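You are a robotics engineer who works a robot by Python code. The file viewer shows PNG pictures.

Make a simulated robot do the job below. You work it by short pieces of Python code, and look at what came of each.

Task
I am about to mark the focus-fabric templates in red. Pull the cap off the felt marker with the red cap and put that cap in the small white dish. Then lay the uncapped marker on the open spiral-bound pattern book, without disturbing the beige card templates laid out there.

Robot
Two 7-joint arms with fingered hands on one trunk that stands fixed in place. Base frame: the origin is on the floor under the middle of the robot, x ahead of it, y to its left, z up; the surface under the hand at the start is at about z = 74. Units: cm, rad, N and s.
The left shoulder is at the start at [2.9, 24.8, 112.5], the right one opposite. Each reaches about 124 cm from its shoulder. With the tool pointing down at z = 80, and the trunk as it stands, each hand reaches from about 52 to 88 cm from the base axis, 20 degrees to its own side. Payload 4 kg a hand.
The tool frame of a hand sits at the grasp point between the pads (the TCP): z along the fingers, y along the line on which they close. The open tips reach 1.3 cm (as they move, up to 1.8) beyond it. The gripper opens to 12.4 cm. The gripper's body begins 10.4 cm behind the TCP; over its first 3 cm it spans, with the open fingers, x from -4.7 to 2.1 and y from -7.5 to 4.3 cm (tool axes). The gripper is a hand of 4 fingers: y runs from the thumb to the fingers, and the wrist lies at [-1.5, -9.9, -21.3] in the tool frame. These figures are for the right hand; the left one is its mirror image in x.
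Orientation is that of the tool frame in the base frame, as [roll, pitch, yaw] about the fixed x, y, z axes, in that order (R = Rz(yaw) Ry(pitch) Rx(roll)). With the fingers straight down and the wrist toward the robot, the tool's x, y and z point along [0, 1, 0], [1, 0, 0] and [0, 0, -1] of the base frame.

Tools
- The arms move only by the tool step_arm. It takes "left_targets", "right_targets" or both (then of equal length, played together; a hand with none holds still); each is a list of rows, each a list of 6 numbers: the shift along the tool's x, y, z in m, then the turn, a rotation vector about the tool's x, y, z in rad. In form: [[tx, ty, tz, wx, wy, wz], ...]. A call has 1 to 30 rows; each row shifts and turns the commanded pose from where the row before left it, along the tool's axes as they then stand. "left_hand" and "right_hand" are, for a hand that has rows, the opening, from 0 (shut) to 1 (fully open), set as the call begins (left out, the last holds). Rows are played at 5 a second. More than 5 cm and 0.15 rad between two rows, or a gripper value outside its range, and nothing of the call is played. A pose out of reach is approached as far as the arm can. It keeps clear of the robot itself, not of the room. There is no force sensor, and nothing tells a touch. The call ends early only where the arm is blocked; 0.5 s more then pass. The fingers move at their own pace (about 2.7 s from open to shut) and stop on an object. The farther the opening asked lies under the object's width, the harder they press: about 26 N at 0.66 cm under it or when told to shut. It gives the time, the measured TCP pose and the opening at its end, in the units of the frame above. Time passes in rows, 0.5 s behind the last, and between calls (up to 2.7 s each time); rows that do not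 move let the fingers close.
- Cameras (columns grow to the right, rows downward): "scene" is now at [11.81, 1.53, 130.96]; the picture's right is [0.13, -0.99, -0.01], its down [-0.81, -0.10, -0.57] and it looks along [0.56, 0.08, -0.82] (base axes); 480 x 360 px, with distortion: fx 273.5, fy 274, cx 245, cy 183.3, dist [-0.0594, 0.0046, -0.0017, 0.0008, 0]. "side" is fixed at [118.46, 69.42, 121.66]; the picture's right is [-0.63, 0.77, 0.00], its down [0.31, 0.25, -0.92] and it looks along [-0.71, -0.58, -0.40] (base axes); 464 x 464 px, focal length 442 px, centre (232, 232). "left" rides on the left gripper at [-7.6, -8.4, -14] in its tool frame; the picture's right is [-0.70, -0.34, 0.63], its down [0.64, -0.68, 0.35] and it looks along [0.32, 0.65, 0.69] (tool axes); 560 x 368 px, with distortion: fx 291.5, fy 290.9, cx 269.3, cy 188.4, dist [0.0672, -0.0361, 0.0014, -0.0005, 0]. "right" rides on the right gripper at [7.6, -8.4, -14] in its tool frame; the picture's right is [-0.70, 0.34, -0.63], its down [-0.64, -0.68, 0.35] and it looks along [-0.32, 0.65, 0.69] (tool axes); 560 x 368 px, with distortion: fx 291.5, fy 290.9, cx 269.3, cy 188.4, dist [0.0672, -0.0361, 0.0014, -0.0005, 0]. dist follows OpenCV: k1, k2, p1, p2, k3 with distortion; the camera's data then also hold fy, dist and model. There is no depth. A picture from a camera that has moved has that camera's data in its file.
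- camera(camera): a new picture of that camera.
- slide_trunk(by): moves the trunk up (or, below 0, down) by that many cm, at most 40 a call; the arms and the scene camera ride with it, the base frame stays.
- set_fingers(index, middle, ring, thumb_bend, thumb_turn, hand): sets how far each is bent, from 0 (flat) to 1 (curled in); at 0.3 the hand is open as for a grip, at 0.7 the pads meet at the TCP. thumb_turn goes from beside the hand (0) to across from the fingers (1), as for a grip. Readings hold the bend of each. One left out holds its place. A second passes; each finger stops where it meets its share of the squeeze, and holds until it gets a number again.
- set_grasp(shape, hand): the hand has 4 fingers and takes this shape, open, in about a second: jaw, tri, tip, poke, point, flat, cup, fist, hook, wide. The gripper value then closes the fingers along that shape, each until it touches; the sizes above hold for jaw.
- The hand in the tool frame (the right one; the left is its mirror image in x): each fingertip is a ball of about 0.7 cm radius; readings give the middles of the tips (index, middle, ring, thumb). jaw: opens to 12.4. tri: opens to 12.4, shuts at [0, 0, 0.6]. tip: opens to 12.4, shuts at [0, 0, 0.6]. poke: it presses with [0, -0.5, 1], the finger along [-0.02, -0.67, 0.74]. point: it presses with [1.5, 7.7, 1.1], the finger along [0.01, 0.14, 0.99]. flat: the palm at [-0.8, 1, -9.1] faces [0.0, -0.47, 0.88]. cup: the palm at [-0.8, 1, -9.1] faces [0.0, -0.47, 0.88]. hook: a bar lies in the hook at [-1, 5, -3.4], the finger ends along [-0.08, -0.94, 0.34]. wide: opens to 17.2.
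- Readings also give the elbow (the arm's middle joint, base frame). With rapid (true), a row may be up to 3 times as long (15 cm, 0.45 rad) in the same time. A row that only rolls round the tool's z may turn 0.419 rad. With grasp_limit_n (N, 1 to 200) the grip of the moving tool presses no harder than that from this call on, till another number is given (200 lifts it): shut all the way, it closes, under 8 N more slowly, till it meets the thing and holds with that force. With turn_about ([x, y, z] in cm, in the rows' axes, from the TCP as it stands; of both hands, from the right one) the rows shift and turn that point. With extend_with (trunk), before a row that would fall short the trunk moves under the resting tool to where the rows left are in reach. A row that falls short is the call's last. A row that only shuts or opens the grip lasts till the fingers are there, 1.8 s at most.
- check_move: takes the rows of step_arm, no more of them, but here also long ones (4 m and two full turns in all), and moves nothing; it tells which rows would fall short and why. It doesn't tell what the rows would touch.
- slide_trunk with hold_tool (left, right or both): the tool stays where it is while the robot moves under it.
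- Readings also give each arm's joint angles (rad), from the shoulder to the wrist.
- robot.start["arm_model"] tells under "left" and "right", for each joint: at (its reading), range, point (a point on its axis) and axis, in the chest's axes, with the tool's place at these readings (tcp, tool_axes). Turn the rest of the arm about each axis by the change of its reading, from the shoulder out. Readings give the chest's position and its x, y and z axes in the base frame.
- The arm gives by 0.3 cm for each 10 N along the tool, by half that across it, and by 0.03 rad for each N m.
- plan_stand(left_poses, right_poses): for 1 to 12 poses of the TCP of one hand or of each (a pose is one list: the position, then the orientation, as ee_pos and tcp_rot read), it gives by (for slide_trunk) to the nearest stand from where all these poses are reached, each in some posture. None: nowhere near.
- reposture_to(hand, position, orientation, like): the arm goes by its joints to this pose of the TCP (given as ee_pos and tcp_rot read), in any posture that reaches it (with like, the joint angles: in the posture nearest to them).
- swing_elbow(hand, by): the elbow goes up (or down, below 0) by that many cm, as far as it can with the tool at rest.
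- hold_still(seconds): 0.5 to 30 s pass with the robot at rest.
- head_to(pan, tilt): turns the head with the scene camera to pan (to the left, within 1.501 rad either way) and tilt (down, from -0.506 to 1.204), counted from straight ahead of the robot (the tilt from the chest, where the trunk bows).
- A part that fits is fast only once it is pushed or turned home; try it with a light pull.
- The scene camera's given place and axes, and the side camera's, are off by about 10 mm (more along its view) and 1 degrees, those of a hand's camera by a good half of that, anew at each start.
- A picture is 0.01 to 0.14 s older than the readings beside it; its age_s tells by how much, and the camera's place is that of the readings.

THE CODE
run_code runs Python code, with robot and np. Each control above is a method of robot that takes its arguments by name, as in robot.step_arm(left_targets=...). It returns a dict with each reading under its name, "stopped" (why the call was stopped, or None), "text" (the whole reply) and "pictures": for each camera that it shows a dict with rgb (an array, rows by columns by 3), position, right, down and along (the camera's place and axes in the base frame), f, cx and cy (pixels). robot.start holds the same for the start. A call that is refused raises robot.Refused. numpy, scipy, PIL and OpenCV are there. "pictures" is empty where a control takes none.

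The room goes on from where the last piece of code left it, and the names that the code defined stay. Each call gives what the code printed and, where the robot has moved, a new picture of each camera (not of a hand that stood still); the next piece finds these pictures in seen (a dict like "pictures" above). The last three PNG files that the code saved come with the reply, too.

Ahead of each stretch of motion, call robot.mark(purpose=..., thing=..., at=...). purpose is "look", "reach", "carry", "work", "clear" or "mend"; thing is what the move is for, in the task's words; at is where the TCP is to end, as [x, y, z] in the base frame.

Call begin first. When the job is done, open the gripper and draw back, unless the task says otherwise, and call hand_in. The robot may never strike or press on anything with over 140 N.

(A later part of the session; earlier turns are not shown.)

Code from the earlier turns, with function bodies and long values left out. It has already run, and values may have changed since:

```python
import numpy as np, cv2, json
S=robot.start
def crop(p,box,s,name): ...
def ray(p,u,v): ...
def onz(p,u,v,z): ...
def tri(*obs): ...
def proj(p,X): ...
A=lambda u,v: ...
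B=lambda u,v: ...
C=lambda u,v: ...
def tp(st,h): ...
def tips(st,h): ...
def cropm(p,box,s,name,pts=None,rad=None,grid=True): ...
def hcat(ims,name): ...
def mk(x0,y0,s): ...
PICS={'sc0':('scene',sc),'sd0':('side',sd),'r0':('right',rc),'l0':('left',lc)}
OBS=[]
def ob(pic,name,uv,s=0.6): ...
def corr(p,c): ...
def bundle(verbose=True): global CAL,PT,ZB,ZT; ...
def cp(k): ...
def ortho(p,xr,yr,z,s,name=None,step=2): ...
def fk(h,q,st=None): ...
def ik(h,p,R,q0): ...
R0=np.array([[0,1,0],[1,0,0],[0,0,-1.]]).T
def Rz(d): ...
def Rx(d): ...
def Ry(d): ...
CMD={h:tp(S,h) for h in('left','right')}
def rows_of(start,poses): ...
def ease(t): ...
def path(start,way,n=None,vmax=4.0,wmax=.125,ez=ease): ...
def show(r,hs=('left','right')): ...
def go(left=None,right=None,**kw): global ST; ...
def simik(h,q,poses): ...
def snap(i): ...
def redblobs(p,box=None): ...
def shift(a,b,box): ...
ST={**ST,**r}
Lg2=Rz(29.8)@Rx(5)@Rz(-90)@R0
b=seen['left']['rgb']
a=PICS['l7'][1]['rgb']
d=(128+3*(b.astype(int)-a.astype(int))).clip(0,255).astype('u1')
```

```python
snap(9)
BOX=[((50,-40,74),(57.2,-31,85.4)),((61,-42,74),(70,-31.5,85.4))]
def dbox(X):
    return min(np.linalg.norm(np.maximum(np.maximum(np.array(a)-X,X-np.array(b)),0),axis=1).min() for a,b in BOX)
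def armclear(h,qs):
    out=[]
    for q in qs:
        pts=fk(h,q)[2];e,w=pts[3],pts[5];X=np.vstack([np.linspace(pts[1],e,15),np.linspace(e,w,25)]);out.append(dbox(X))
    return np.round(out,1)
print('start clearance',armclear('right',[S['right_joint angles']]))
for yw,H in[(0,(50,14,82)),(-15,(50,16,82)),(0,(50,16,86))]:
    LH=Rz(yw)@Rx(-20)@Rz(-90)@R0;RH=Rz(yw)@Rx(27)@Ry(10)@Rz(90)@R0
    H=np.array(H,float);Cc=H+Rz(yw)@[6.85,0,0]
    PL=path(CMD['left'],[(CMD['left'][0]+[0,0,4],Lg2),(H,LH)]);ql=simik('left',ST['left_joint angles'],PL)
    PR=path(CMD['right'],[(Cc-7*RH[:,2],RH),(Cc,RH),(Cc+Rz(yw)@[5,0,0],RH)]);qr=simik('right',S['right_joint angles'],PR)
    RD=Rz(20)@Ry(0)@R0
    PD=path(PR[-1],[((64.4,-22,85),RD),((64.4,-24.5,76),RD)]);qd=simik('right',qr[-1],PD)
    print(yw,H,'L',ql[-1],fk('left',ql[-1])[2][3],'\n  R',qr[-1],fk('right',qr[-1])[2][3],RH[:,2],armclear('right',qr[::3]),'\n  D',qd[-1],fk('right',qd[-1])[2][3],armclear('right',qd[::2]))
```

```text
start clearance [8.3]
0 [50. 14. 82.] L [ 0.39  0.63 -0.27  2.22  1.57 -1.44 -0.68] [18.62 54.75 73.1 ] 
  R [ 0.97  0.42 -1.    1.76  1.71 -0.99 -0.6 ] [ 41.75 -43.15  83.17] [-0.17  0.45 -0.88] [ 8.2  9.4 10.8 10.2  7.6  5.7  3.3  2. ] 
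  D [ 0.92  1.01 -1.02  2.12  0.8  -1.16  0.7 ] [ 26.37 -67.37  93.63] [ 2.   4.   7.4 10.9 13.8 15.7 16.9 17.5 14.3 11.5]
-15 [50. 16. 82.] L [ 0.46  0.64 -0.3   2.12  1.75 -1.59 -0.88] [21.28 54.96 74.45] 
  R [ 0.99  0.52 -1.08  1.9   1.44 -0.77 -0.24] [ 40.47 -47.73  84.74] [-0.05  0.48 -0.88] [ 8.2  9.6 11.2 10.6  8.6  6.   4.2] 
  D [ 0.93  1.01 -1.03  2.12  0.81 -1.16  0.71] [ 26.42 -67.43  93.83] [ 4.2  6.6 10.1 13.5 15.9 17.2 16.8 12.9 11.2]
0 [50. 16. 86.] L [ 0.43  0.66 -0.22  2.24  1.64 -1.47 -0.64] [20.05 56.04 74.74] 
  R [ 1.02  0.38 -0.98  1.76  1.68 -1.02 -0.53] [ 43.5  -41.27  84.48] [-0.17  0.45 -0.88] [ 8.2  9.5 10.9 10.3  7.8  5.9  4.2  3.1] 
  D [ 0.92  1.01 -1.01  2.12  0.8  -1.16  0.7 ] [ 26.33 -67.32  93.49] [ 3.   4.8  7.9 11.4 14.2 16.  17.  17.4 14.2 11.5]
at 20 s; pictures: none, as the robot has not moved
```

```python
ST_keep=dict(ST)
def trial(yw,H,dz,tl=-20,tr=27):
    global ST
    ST=dict(ST_keep);ST['chest position']=list(np.array(ST_keep['chest position'])+[0,0,dz])
    LH=Rz(yw)@Rx(tl)@Rz(-90)@R0;RH=Rz(yw)@Rx(tr)@Ry(10)@Rz(90)@R0
    H=np.array(H,float);Cc=H+Rz(yw)@[6.85,0,0];up=np.array([0,0,dz])
    PL=path((CMD['left'][0]+up,Lg2),[(H,LH)],n=8);ql=simik('left',ST['left_joint angles'],PL)
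    PR=path((CMD['right'][0]+up,CMD['right'][1]),[(Cc-7*RH[:,2],RH),(Cc,RH),(Cc+Rz(yw)@[4,0,0],RH)],n=10);qr=simik('right',S['right_joint angles'],PR)
    RD=Rz(20)@R0
    PD=path(PR[-1],[((64.4,-22,86),RD),((64.4,-24.5,76),RD)],n=8);qd=simik('right',qr[-1],PD)
    print(yw,H,dz,'L',ql[-1],'R',qr[-1],fk('right',qr[-1])[2][3],'clear',armclear('right',qr).min(),armclear('right',qd).min(),armclear('right',qd[-1:]))
    ST=dict(ST_keep)
for dz in(0,10):
  for yw,H in[(0,(48,4,83)),(-20,(49,6,83)),(-20,(49,14,83)),(-30,(49,8,83)),(0,(48,8,95)),(-20,(48,8,92))]: trial(yw,H,dz)
```

```text
0 [48.  4. 83.] 0 L [ 0.47  0.5  -0.43  2.28  1.39 -1.43 -0.52] R [ 0.94  0.62 -0.97  1.9   1.82 -0.99 -0.65] [ 37.41 -52.56  85.14] clear 4.9 6.6 [11.7]
-20 [49.  6. 83.] 0 L [ 0.56  0.5  -0.46  2.13  1.67 -1.59 -0.8 ] R [ 0.95  0.74 -1.04  2.06  1.47 -0.72 -0.2 ] [ 34.61 -57.73  87.54] clear 7.8 9.3 [11.4]
-20 [49. 14. 83.] 0 L [ 0.5   0.62 -0.35  2.13  1.78 -1.63 -0.88] R [ 0.99  0.6  -1.1   2.02  1.3  -0.72 -0.05] [ 38.92 -51.53  86.09] clear 6.1 7.5 [11.3]
-30 [49.  8. 83.] 0 L [ 0.6   0.51 -0.47  2.07  1.78 -1.7  -0.92] R [ 0.95  0.77 -1.09  2.15  1.12 -0.66  0.18] [ 33.93 -58.77  88.07] clear 8.5 10.2 [11.3]
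0 [48.  8. 95.] 0 L [ 0.65  0.55 -0.33  2.32  1.58 -1.51 -0.35] R [ 1.04  0.5  -0.85  1.93  1.75 -1.11 -0.42] [ 42.37 -47.22  87.07] clear 6.8 8.7 [11.2]
-20 [48.  8. 92.] 0 L [ 0.68  0.52 -0.4   2.19  1.79 -1.63 -0.65] R [ 0.99  0.67 -0.91  2.12  1.41 -0.87 -0.04] [ 37.54 -54.81  87.79] clear 8.7 11.0 [11.]
0 [48.  4. 83.] 10 L [ 0.32  0.51 -0.45  2.19  1.33 -1.34 -0.71] R [ 0.85  0.61 -1.03  1.82  1.82 -0.94 -0.81] [ 34.85 -52.18  91.84] clear 9.0 10.5 [12.]
-20 [49.  6. 83.] 10 L [ 0.44  0.51 -0.49  2.05  1.59 -1.54 -0.98] R [ 0.88  0.74 -1.14  1.97  1.49 -0.59 -0.37] [ 32.64 -57.61  95.07] clear 11.0 12.0 [12.]
-20 [49. 14. 83.] 10 L [ 0.38  0.62 -0.39  2.05  1.69 -1.58 -1.06] R [ 0.93  0.61 -1.2   1.93  1.31 -0.59 -0.18] [ 36.77 -51.78  93.6 ] clear 10.3 11.5 [12.]
-30 [49.  8. 83.] 10 L [ 0.49  0.52 -0.51  1.99  1.69 -1.66 -1.1 ] R [ 0.9   0.77 -1.21  2.06  1.07 -0.5   0.11] [ 32.21 -58.85  96.13] clear 11.8 12.0 [12.]
0 [48.  8. 95.] 10 L [ 0.46  0.56 -0.35  2.29  1.48 -1.44 -0.53] R [ 0.98  0.55 -0.98  1.89  1.77 -0.99 -0.57] [ 39.77 -49.51  95.33] clear 13.8 12.0 [12.]
-20 [48.  8. 92.] 10 L [ 0.52  0.54 -0.43  2.15  1.69 -1.59 -0.83] R [ 0.95  0.72 -1.07  2.07  1.4  -0.7  -0.15] [ 35.21 -56.68  96.96] clear 16.4 12.0 [12.]
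at 20 s; pictures: none, as the robot has not moved
```

```python
robot.mark(purpose='carry',thing='felt marker with the red cap',at=[48.3,35.6,77.8])
r=go(left=path(CMD['left'],[((48.36,35.6,77.8),Lg2)],n=4))
a=robot.camera(camera='left')['pictures']['left']
robot.mark(purpose='reach',thing='red cap',at=[55.6,8.2,84])
r=robot.set_grasp(shape='tri',hand='right');ST={**ST,**r};show(r)
b=robot.camera(camera='left')['pictures']['left']
for n,bx in[('rear',(326,208,350,230)),('cap',(198,308,222,335)),('bound',(226,290,246,310)),('thumb',(282,272,305,294))]:
    try: print(n,shift(PICS['l9'][1]['rgb'],a['rgb'],bx),shift(a['rgb'],b['rgb'],bx))
    except Exception as e: print(n,'fail')
```

```text
t 21.0 stopped None chest [-0.74, 0.24, 112.73]
left [48.22 35.6  77.78] err [-0.14  0.   -0.02] [ 0.17  0.09 -0.24] gap 0.29 elbow [7.47, 67.01, 82.47] q [0.124, 0.951, -0.01, 2.3, 1.309, -1.473, -0.379]
   tips [[-0.92, 0.7, 0.5], [0.84, 0.87, 0.55], [2.33, -0.72, -7.64], [0.1, -0.99, 0.67]] bend [0.7, 0.68, 1.0, 0.69, 1.0]
t 21.9 stopped None chest [-0.74, 0.24, 112.73]
left [48.22 35.59 77.77] err [-0.14 -0.01 -0.03] [ 0.17  0.09 -0.24] gap 0.02 elbow [7.47, 67.01, 82.47] q [0.124, 0.951, -0.01, 2.3, 1.309, -1.473, -0.379]
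   tips [[-0.86, 0.47, 0.49], [0.94, 0.17, 0.47], [2.32, -0.7, -7.88], [-0.06, -0.25, 0.58]] bend [0.7, 0.71, 1.0, 0.7, 1.0]
right [63.3   1.65 90.63] err [ 0.01 -0.02  0.04] [0. 0. 0.] gap 12.38 elbow [46.93, -43.36, 92.4] q [1.196, 0.428, -1.077, 2.108, 0.639, -1.894, 1.251]
   tips [[0.89, 6.91, 0.45], [-0.94, 6.97, 0.58], [-2.38, -1.11, -6.1], [0.04, -6.95, 0.09]] bend [0.3, 0.3, 0.92, 0.3, 0.98]
rear [3.77 4.37] [-2.48 -2.04]
cap [ 0.01 -5.78] [15.81 -3.65]
bound [ 0.76 -3.55] [-2.66  9.21]
thumb [-3.7  -5.49] [-3.22 -8.76]
at 22 s; pictures: scene, left, side
```

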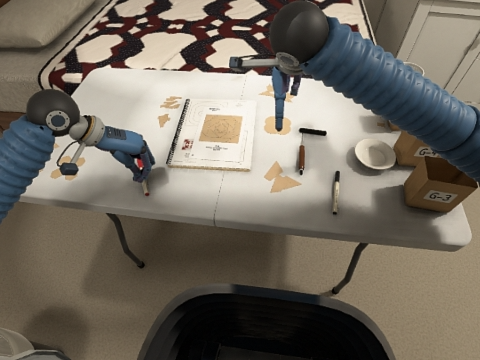

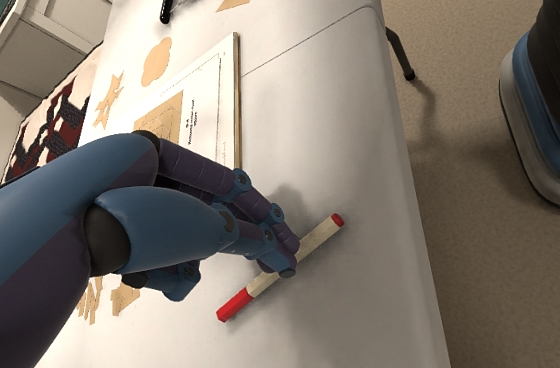

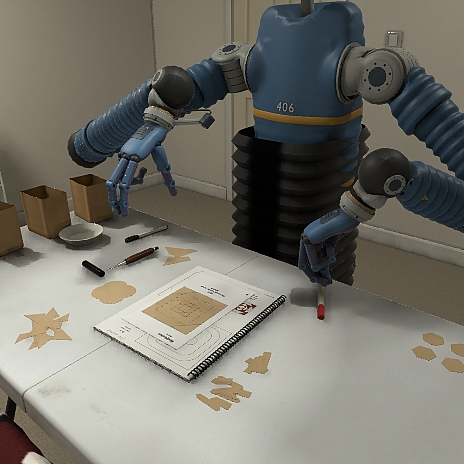

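```python
PICS['la']=('left',a);snap(10)
hcat([cropm(cp('l9'),(190,195,355,345),4,None),cropm(cp('la'),(190,195,355,345),4,None)],'a.png')
cropm(cp('l10'),(200,195,360,335),7,'b.png')
hcat([cropm(cp('sd9'),(298,270,348,325),11,None),cropm(cp('sd10'),(298,270,348,325),11,None)],'c.png')
```

```text
at 22 s; pictures: a.png, b.png, c.png
```

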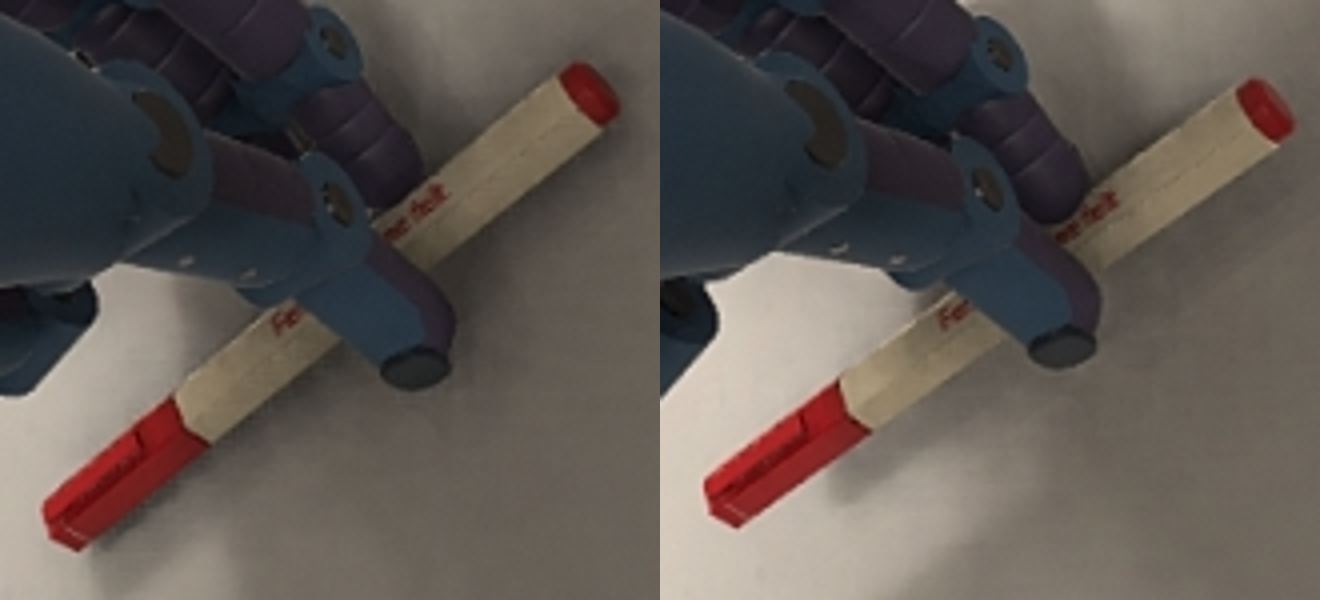

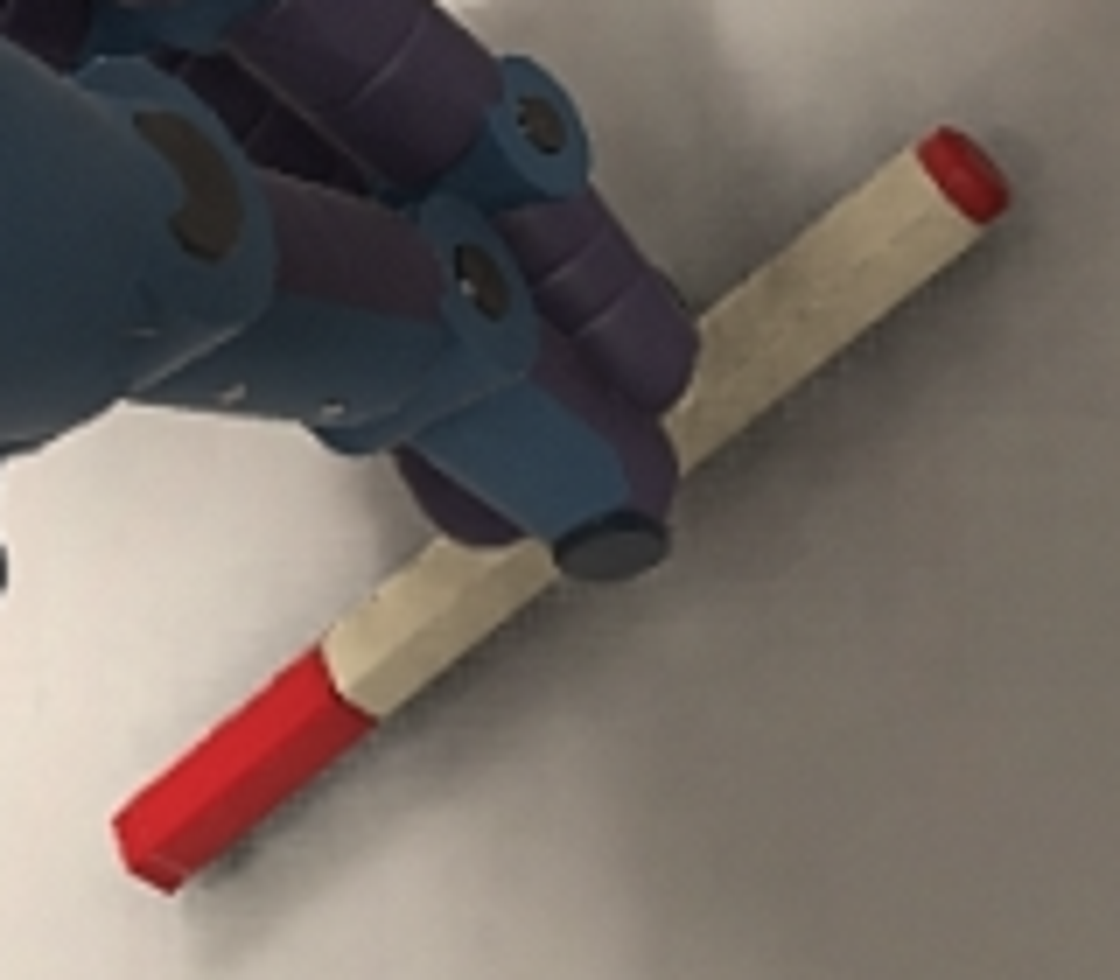

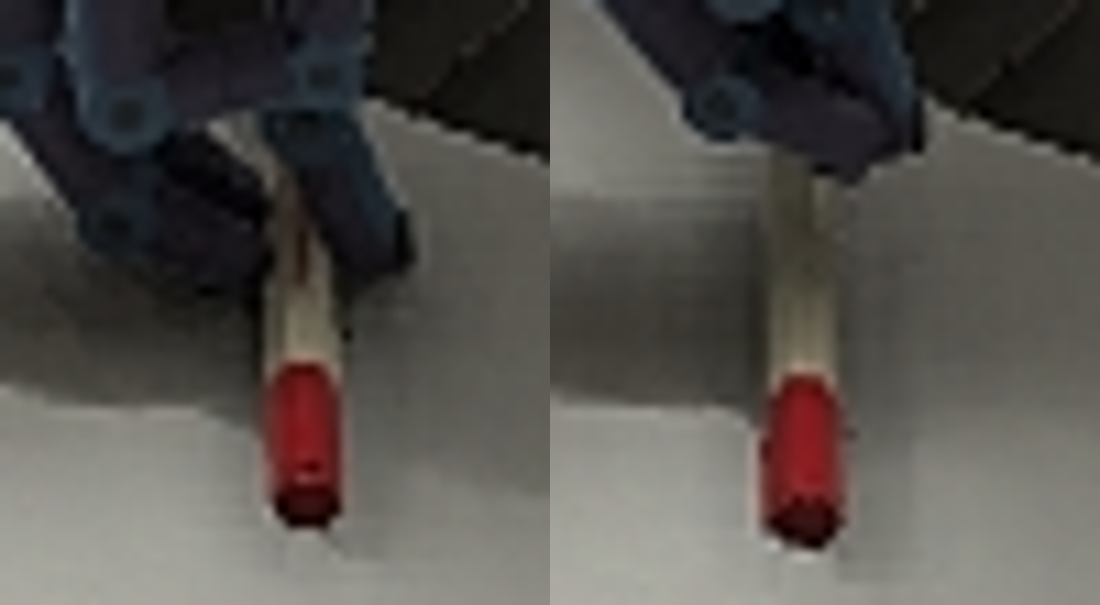

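```python
bundle(False);print(ZT,ZB)
f=mk(200,195,7);h_=mk(298,270,11)
pts={n:onz(cp('l10'),*f(*uv),74.55) for n,uv in[('rear',(962,175)),('bound',(351,682)),('cap',(145,855))]}
print(pts,onz(cp('sd10'),*h_(805-550,520),74.58))
d=pts['bound']-pts['rear'];print(np.degrees(np.arctan2(d[1],d[0])),np.linalg.norm(d),np.linalg.norm(pts['cap']-pts['rear']))
hcat([ortho(cp('l10'),(42,58),(30,42),74.55,50,None,1),ortho(cp('l2'),(50,66),(22,34),74.88,50,None,1)],'a.png')
# spiral height
hcat([cropm(cp('l2'),(170,320,230,368),10,None),cropm(cp('sd10'),(260,285,295,315),14,None)],'b.png')
```

```text
74.07046428611902 74.99697544088401
{'rear': array([45.37, 33.06, 74.55]), 'bound': array([53.29, 37.68, 74.55]), 'cap': array([56.43, 39.51, 74.55])} [56.05 39.27 74.58]
30.26556931213723 9.166747473134974 12.804893450620352
at 22 s; pictures: a.png, b.png
```

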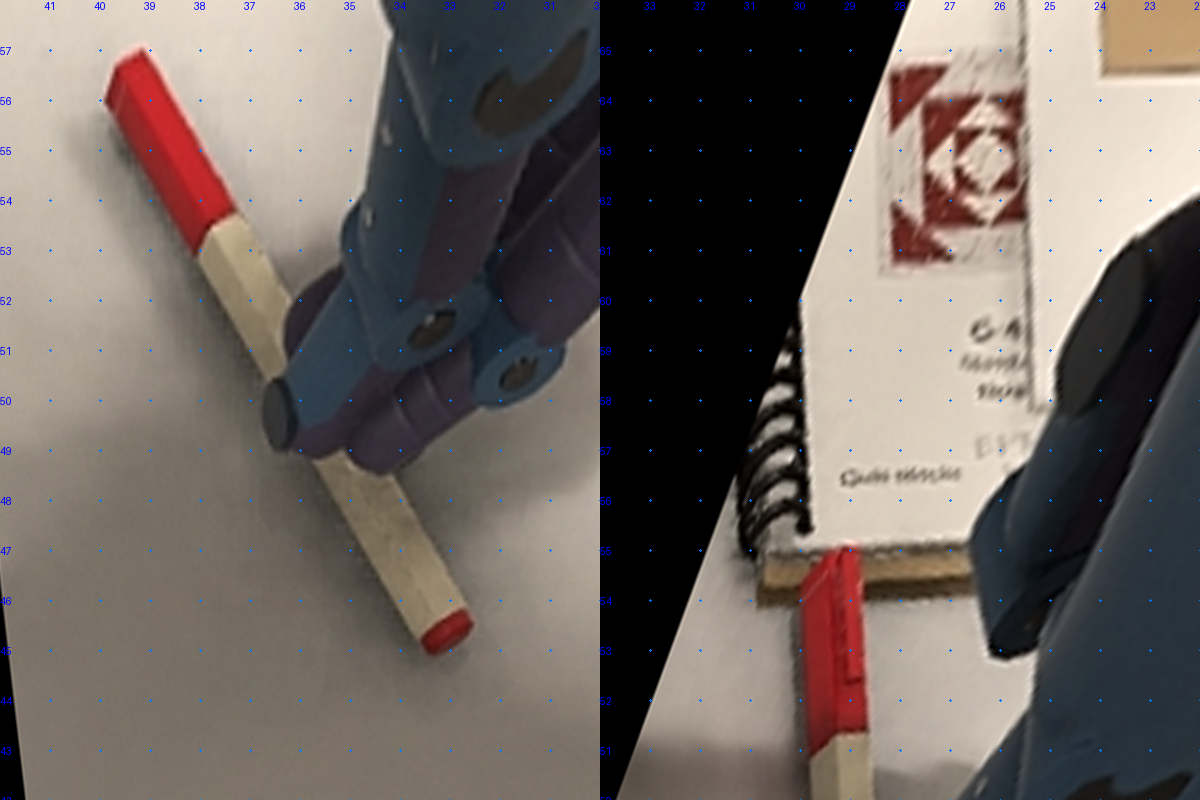

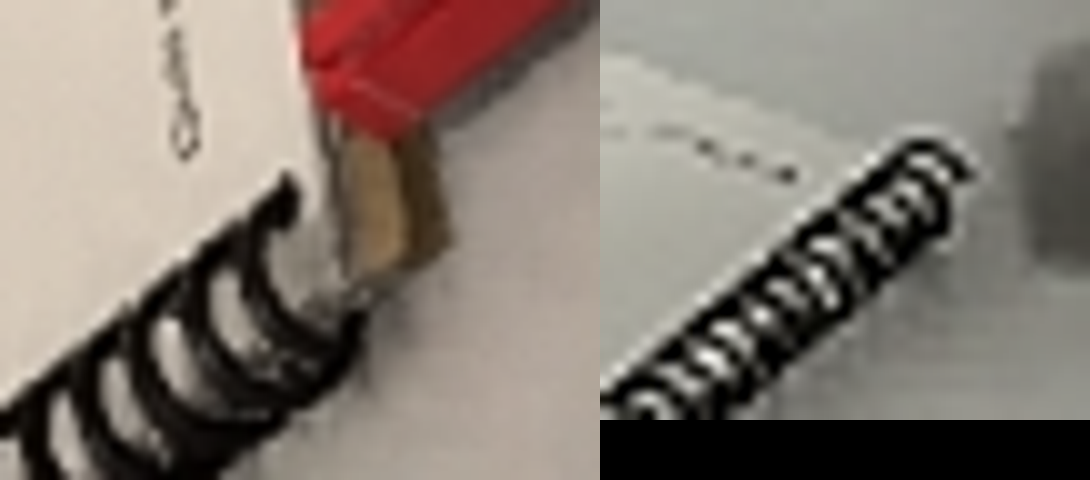

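```python
yaw=30.2;u=Rz(yaw)@[1,0,0];G=np.array([45.33,33.03,0])+3.0*u
Lg3=Rz(yaw)@Rx(5)@Rz(-90)@R0
Gc=np.array([G[0]+.12,G[1]-.03,75.33]);print(Gc)
robot.mark(purpose='mend',thing='felt marker with the red cap',at=list(Gc.round(2)))
r=go(left=path(CMD['left'],[(Gc+[0,0,2.0],Lg3),(Gc,Lg3)],n=8),left_hand=0.18)
```

```text
[48.04 34.51 75.33]
t 23.9 stopped None chest [-0.73, 0.23, 112.64]
left [47.92 34.62 75.45] err [-0.12  0.11  0.12] [ 0.16  0.22 -0.12] gap 2.2 elbow [7.08, 66.57, 81.17] q [0.105, 0.925, -0.04, 2.3, 1.257, -1.452, -0.377]
   tips [[-0.79, 1.76, 0.52], [0.94, 1.8, 0.59], [2.4, -1.11, -6.62], [-0.01, -1.96, 0.64]] bend [0.63, 0.63, 0.95, 0.63, 1.0]
at 24 s; pictures: scene, left, side
```

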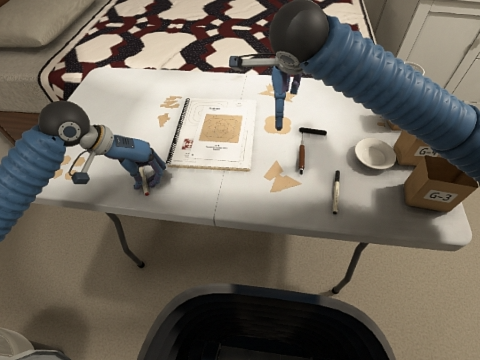

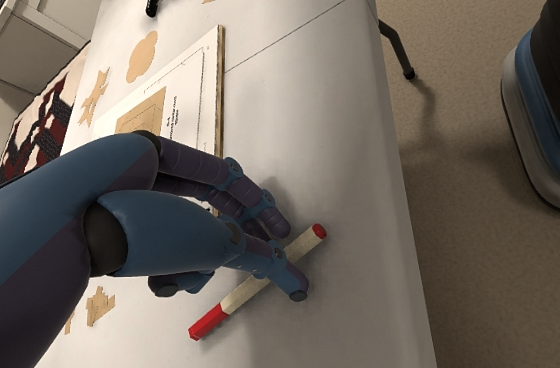

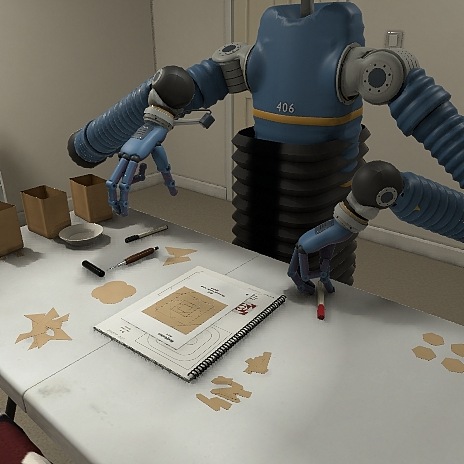

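```python
snap(11)
r=go(left=[CMD['left']],left_hand=0.04,grasp_limit_n=8)
```

```text
t 25.2 stopped None chest [-0.73, 0.23, 112.63]
left [47.9  34.62 75.43] err [-0.14  0.11  0.1 ] [ 0.16  0.22 -0.12] gap 0.95 elbow [7.08, 66.57, 81.17] q [0.105, 0.925, -0.04, 2.3, 1.255, -1.452, -0.377]
   tips [[-0.73, 0.99, 0.38], [0.89, 1.04, 0.47], [2.38, -0.98, -7.15], [-0.07, -1.22, 0.68]] bend [0.69, 0.68, 0.98, 0.67, 1.0]
at 25 s; pictures: scene, left, side
```

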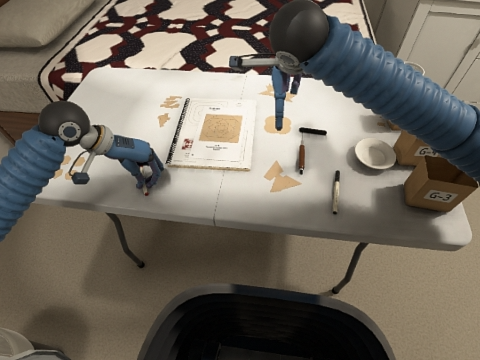

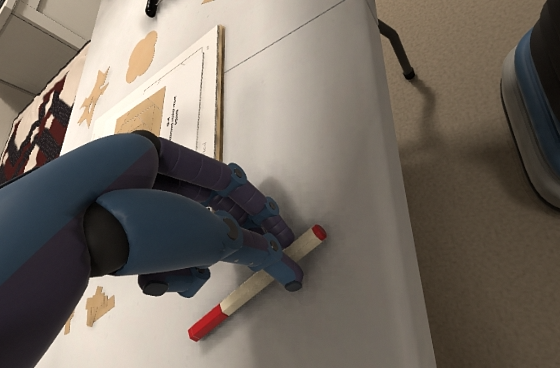

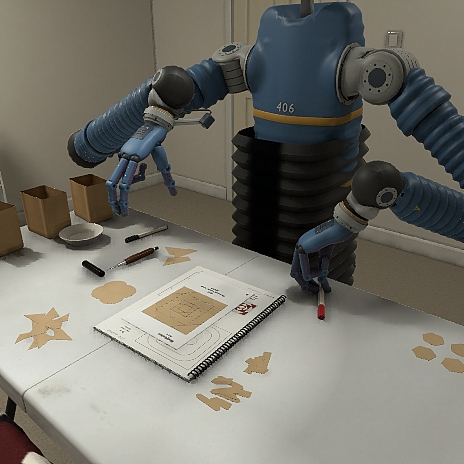

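```python
snap(12)
Lb=Rz(3)@Rx(5)@Rz(-90)@R0
p0=CMD['left'][0];pe=np.array([53.3,27.4,76.42])
def mix(t,z): return (np.r_[(p0+(pe-p0)*t)[:2],z],Rz(30.2+(3-30.2)*t)@Rx(5)@Rz(-90)@R0)
P=[mix(0,75.9),mix(.06,76.9),mix(.25,77.5),mix(.52,77.6),mix(.79,77.5),mix(.95,77.15),mix(1,76.65),mix(1,76.42)]
print(np.abs(np.array(rows_of(CMD['left'],P))).max(0))
robot.mark(purpose='mend',thing='felt marker with the red cap',at=list(pe))
r=go(left=P)
```

```text
[0.01 0.02 0.01 0.   0.01 0.13]
t 27.3 stopped None chest [-0.61, 0.26, 112.54]
left [53.13 27.3  76.55] err [-0.17 -0.1   0.13] [-0.04 -0.    0.04] gap 0.49 elbow [18.75, 61.55, 79.39] q [0.443, 0.813, -0.33, 2.159, 1.396, -1.62, -0.7]
   tips [[-0.81, 0.89, 0.48], [0.92, 0.77, 0.54], [2.35, -1.03, -6.97], [0.0, -0.99, 0.73]] bend [0.69, 0.69, 0.97, 0.68, 1.0]
at 27 s; pictures: scene, left, side
```

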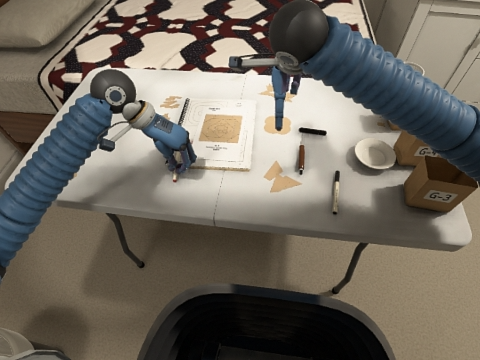

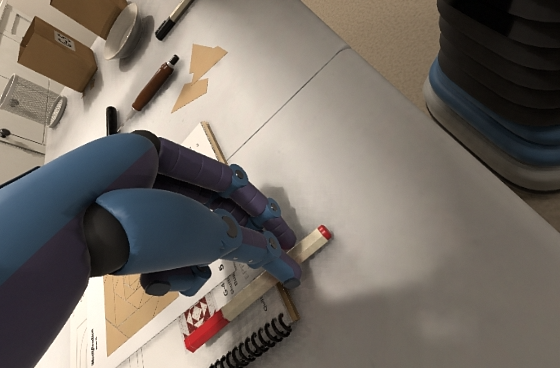

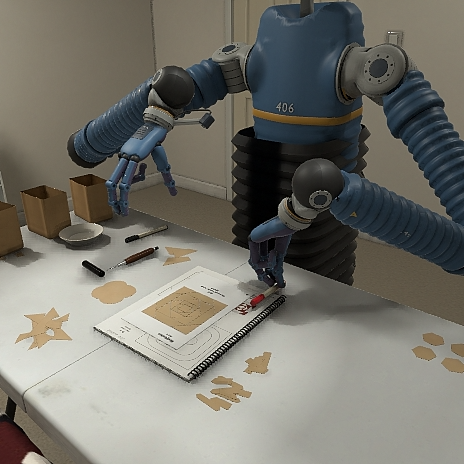

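```python
snap(13)
cropm(cp('l13'),(175,210,345,368),7,'a.png',tips(ST,'left')[[0,1,3]],.7)
hcat([cropm(cp('sc13'),(155,140,205,190),11,None),cropm(cp('sd13'),(240,265,295,315),11,None)],'b.png')
ortho(cp('l13'),(48,66),(22,34),75.43,55,'c.png',1)
```

```text
at 27 s; pictures: a.png, b.png, c.png
```

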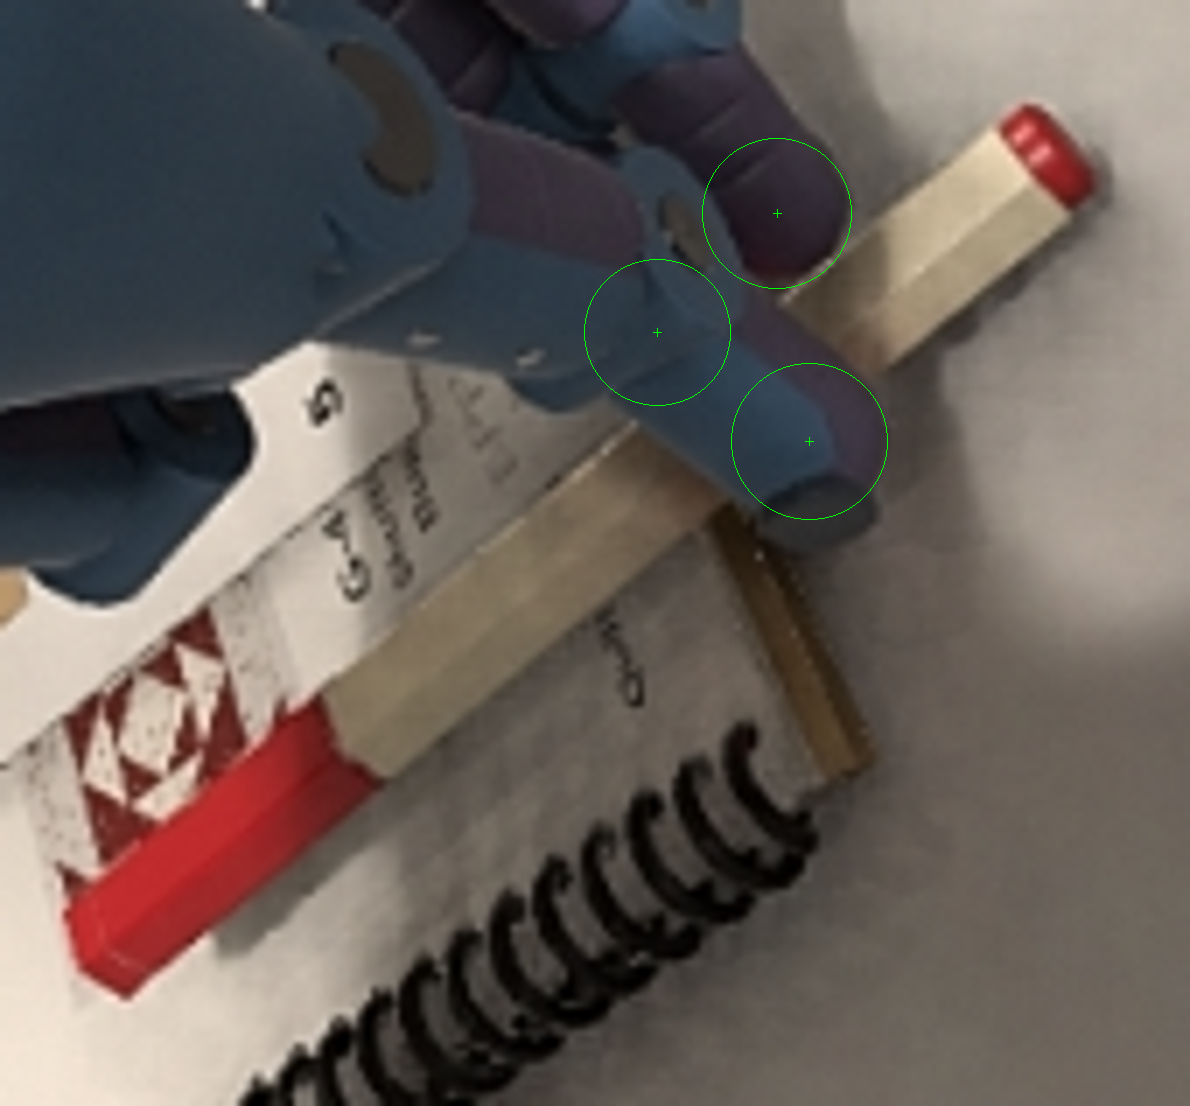

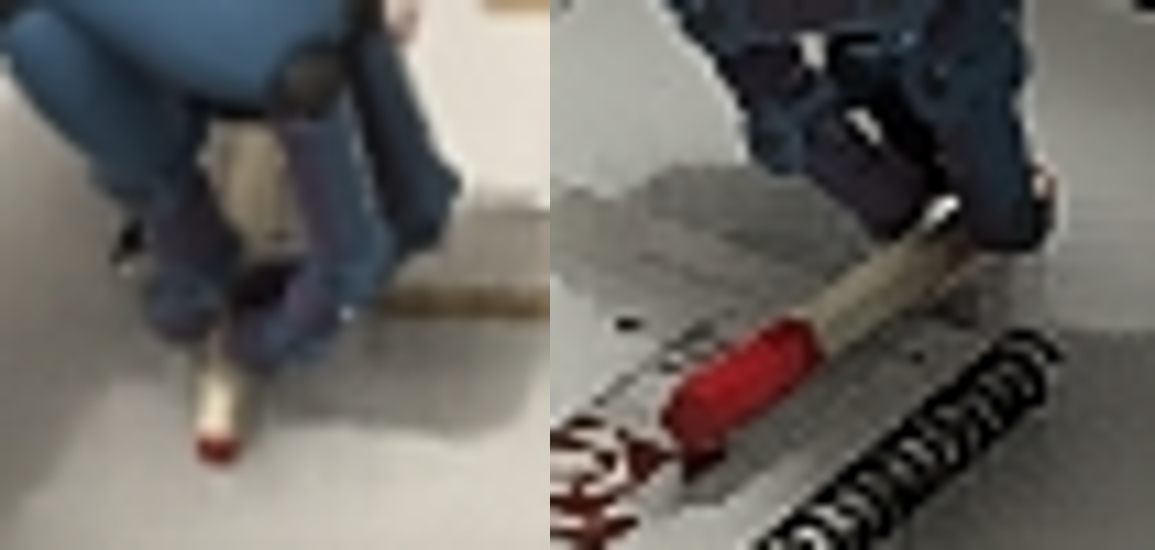

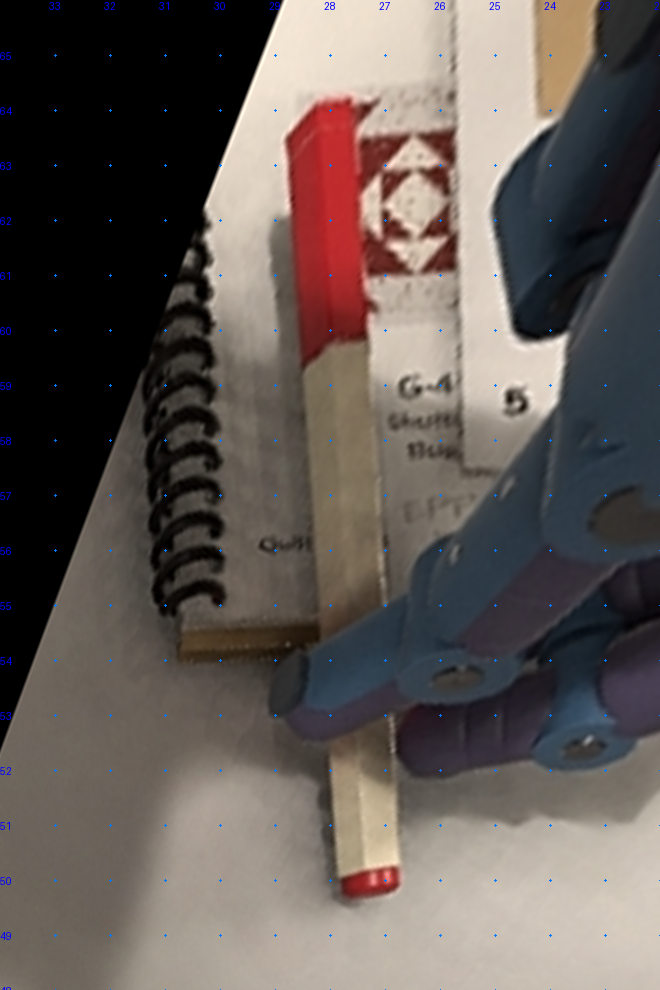

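```python
f=mk(175,210,7);g=mk(155,140,11);h_=mk(240,265,11)
a_=tri((cp('l13'),*f(1047,156)),(cp('sc13'),*g(217,449)));b_=tri((cp('l13'),*f(350,742)),(cp('sd13'),*h_(805-550,338)));c_=tri((cp('l13'),*f(102,953)),(cp('sd13'),*h_(690-550,420)))
print(a_,b_,c_,np.linalg.norm(c_[0]-a_[0]))
print(onz(cp('l13'),*f(700,535),74.88),onz(cp('l13'),*f(828,783),74.88))
```

```text
(array([50.16, 26.99, 74.73]), [0.05, 0.05]) (array([58.97, 28.21, 76.14]), [0.03, 0.03]) (array([62.66, 28.53, 76.4 ]), [0.08, 0.08]) 12.706833484600057
[55.15 28.09 74.88] [54.85 30.59 74.88]
at 27 s; pictures: none, as the robot has not moved
```

```python
r=go(left=[CMD['left']],left_hand=0.19)
```

```text
t 28.3 stopped None chest [-0.6, 0.26, 112.53]
left [53.05 27.51 76.52] err [-0.25  0.11  0.1 ] [-0.04  0.11  0.15] gap 2.25 elbow [18.75, 61.55, 79.39] q [0.443, 0.813, -0.33, 2.159, 1.396, -1.618, -0.7]
   tips [[-0.83, 1.94, 0.43], [0.87, 1.81, 0.46], [2.36, -1.05, -6.69], [-0.08, -1.82, 0.7]] bend [0.63, 0.62, 0.95, 0.63, 1.0]
at 28 s; pictures: scene, left, side
```

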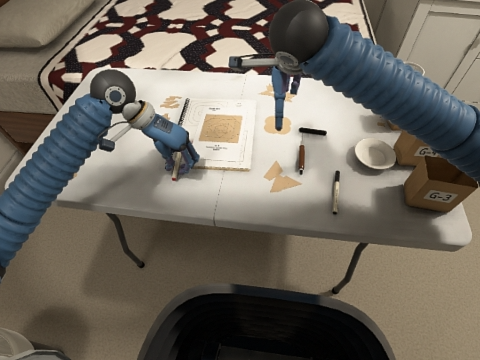

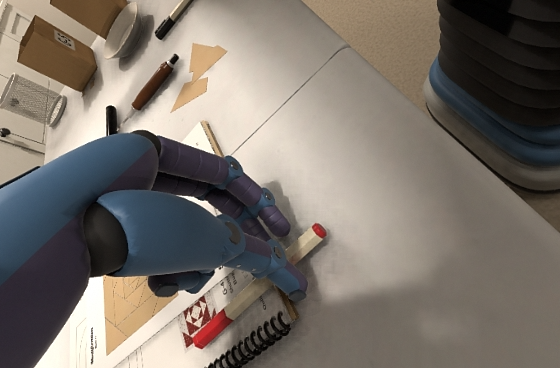

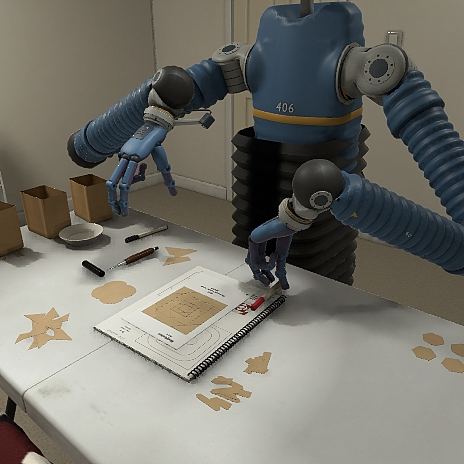

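```python
snap(14)
cropm(cp('l14'),(175,210,345,368),7,'a.png',tips(ST,'left')[[0,1,3]],.7)
hcat([cropm(cp('sc14'),(155,140,205,190),11,None),cropm(cp('sd14'),(240,265,295,315),11,None)],'b.png')
ortho(cp('l14'),(48,66),(22,34),75.43,55,'c.png',1)
```

```text
at 28 s; pictures: a.png, b.png, c.png
```

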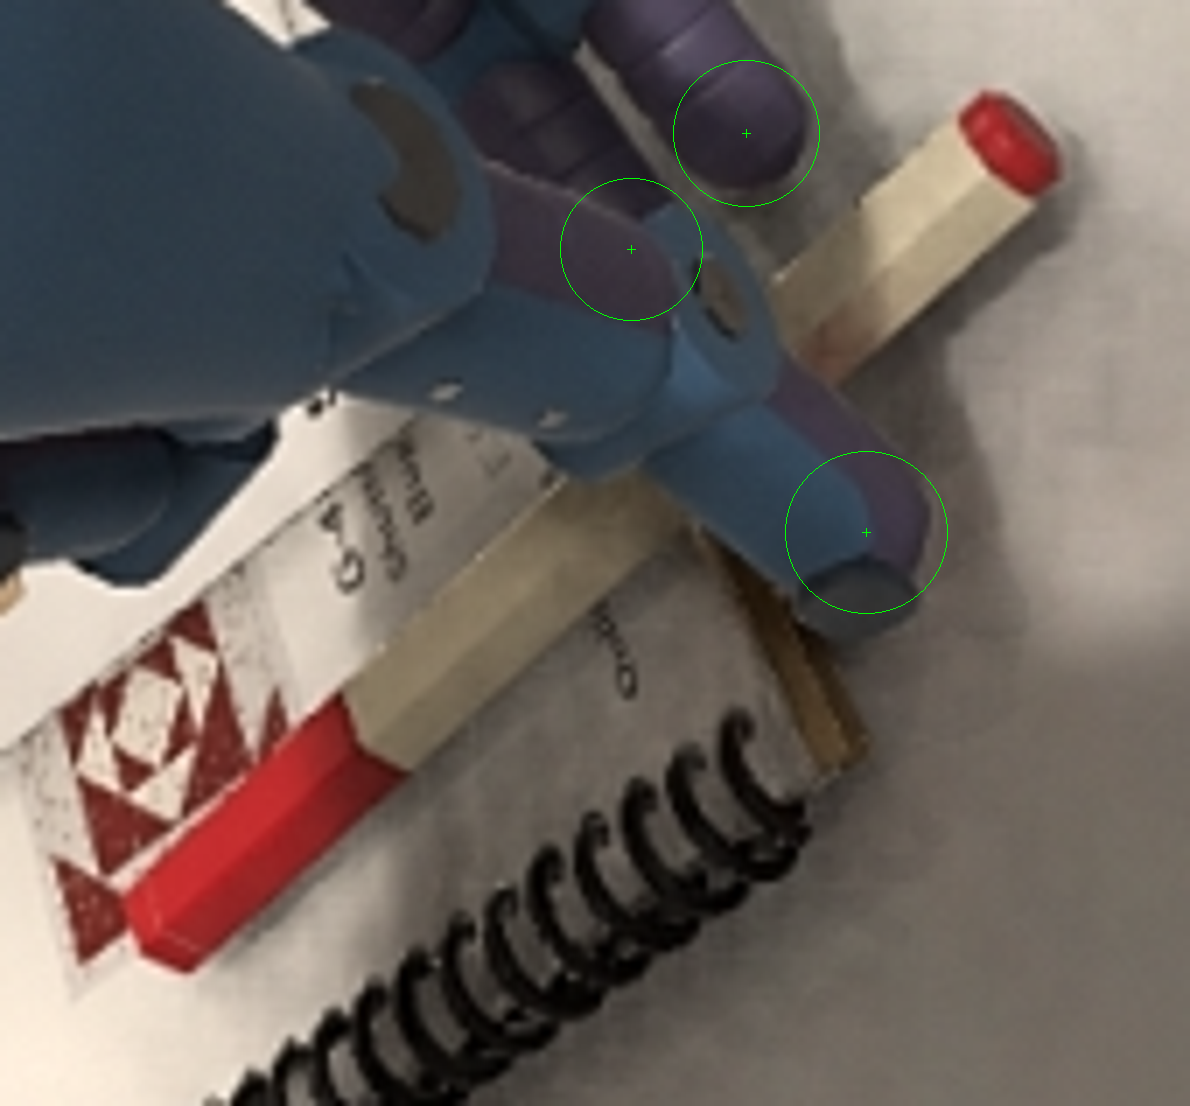

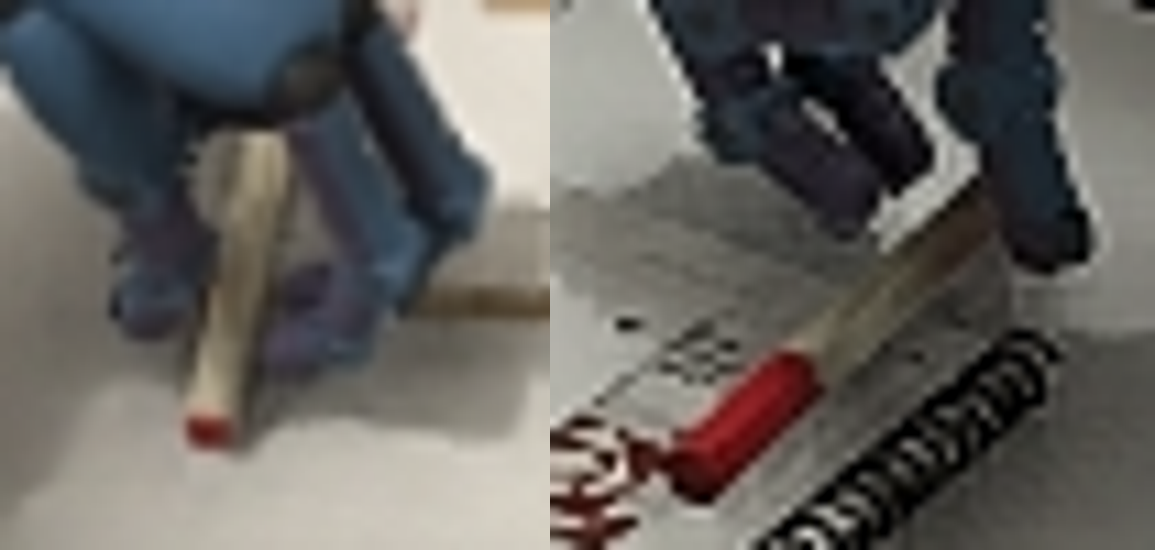

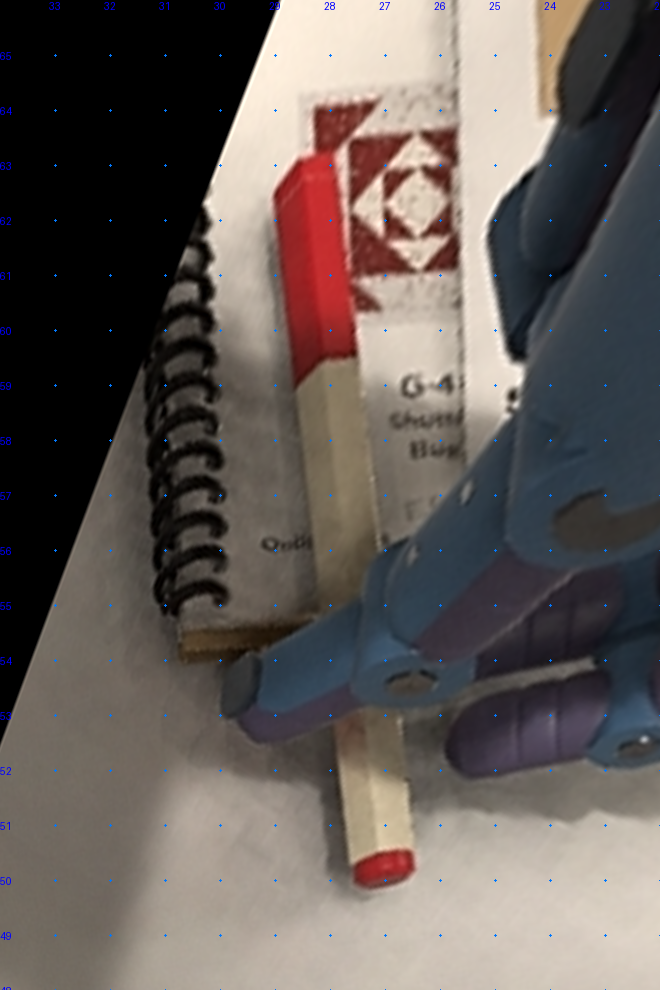

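```python
f=mk(175,210,7);g=mk(155,140,11);h_=mk(240,265,11)
a_=tri((cp('l14'),*f(1010,143)),(cp('sc14'),*g(210,431)));b_=tri((cp('l14'),*f(374,734)),(cp('sd14'),*h_(800-550,372)));c_=tri((cp('l14'),*f(158,935)),(cp('sd14'),*h_(694-550,478)))
print(a_,b_,c_,np.linalg.norm(c_[0]-a_[0]))
for z in(75.3,75.43): print([onz(cp('l14'),*f(*q),z) for q in[(1010,143),(374,734),(158,935)]])
print(onz(cp('l14'),*f(690,530),74.88),onz(cp('l14'),*f(815,772),74.88), onz(cp('l14'),*f(80,965),74.88),PT['redpic'])
```

```text
(array([50.18, 27.02, 75.39]), [0.04, 0.04]) (array([59.12, 28.17, 75.55]), [0.03, 0.03]) (array([62.76, 28.58, 75.43]), [0.07, 0.07]) 12.679214508120317
[array([50.25, 26.96, 75.3 ]), array([59.36, 28.05, 75.3 ]), array([62.96, 28.47, 75.3 ])]
[array([50.21, 27.02, 75.43]), array([59.25, 28.1 , 75.43]), array([62.81, 28.51, 75.43])]
[55.21 28.05 74.88] [54.91 30.52 74.88] [64.72 28.08 74.88] [64.89 28.05 74.89]
at 28 s; pictures: none, as the robot has not moved
```

```python
Ld=Rz(6.9)@Rx(9)@Rz(-90)@R0
robot.mark(purpose='mend',thing='felt marker with the red cap',at=[53.15,27.45,75.63])
r=go(left=path(CMD['left'],[((53.3,27.45,75.6),Ld)],n=3))
print(tips(ST,'left'))
r=go(left=[CMD['left']],left_hand=0.025,grasp_limit_n=200)
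```

```text
t 29.2 stopped None chest [-0.6, 0.25, 112.53]
left [53.11 27.59 75.72] err [-0.19  0.14  0.12] [ 0.05  0.29 -0.14] gap 2.26 elbow [19.13, 61.61, 79.46] q [0.459, 0.813, -0.368, 2.171, 1.318, -1.637, -0.621]
   tips [[-0.83, 1.94, 0.43], [0.87, 1.81, 0.46], [2.36, -1.05, -6.69], [-0.08, -1.82, 0.7]] bend [0.63, 0.62, 0.95, 0.63, 1.0]
[[52.5  25.66 74.99]
 [54.17 25.99 74.98]
 [55.49 27.85 82.48]
 [52.8  29.47 75.32]]
t 30.3 stopped None chest [-0.6, 0.26, 112.53]
left [53.11 27.47 75.7 ] err [-0.19  0.02  0.1 ] [ 0.07  0.12 -0.25] gap 0.85 elbow [19.19, 61.71, 79.4] q [0.457, 0.813, -0.368, 2.171, 1.316, -1.635, -0.623]
   tips [[-0.76, 1.31, 0.44], [0.9, 1.16, 0.4], [2.33, -0.98, -7.01], [0.03, -0.96, 0.64]] bend [0.67, 0.67, 0.96, 0.68, 1.0]
at 30 s; pictures: scene, left, side
```

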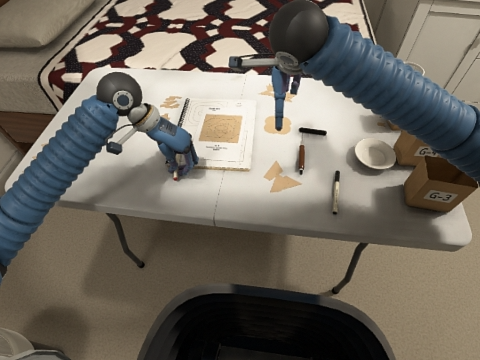

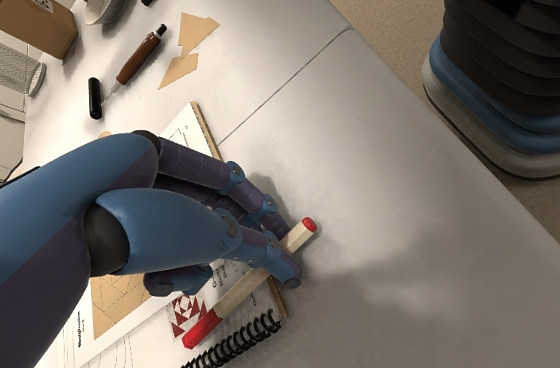

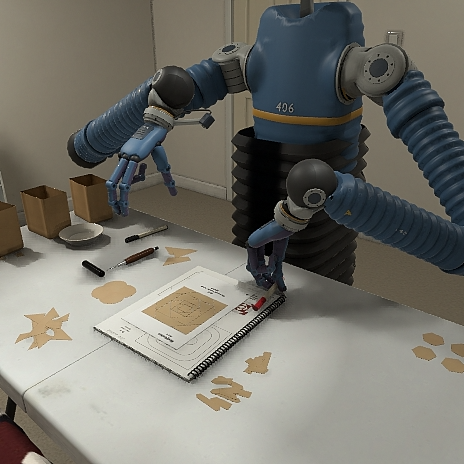

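```python
snap(15)
robot.mark(purpose='carry',thing='felt marker with the red cap',at=[52.8,27.3,77.6])
r=go(left=path(CMD['left'],[((52.9,27.35,77.6),Ld)],n=7))
b=robot.camera(camera='left')['pictures']['left']
hcat([cropm(cp('l15'),(175,200,335,360),4,None),cropm(b,(175,200,335,360),4,None)],'a.png')
```

```text
t 31.9 stopped None chest [-0.6, 0.26, 112.53]
left [52.76 27.37 77.63] err [-0.14  0.02  0.03] [ 0.07  0.12 -0.25] gap 0.74 elbow [19.92, 61.9, 79.78] q [0.482, 0.819, -0.361, 2.192, 1.34, -1.658, -0.593]
   tips [[-0.71, 1.18, 0.54], [0.91, 1.06, 0.49], [2.45, -0.65, -7.86], [0.03, -0.96, 0.64]] bend [0.67, 0.67, 1.0, 0.68, 1.0]
at 32 s; pictures: scene, left, side, a.png
```

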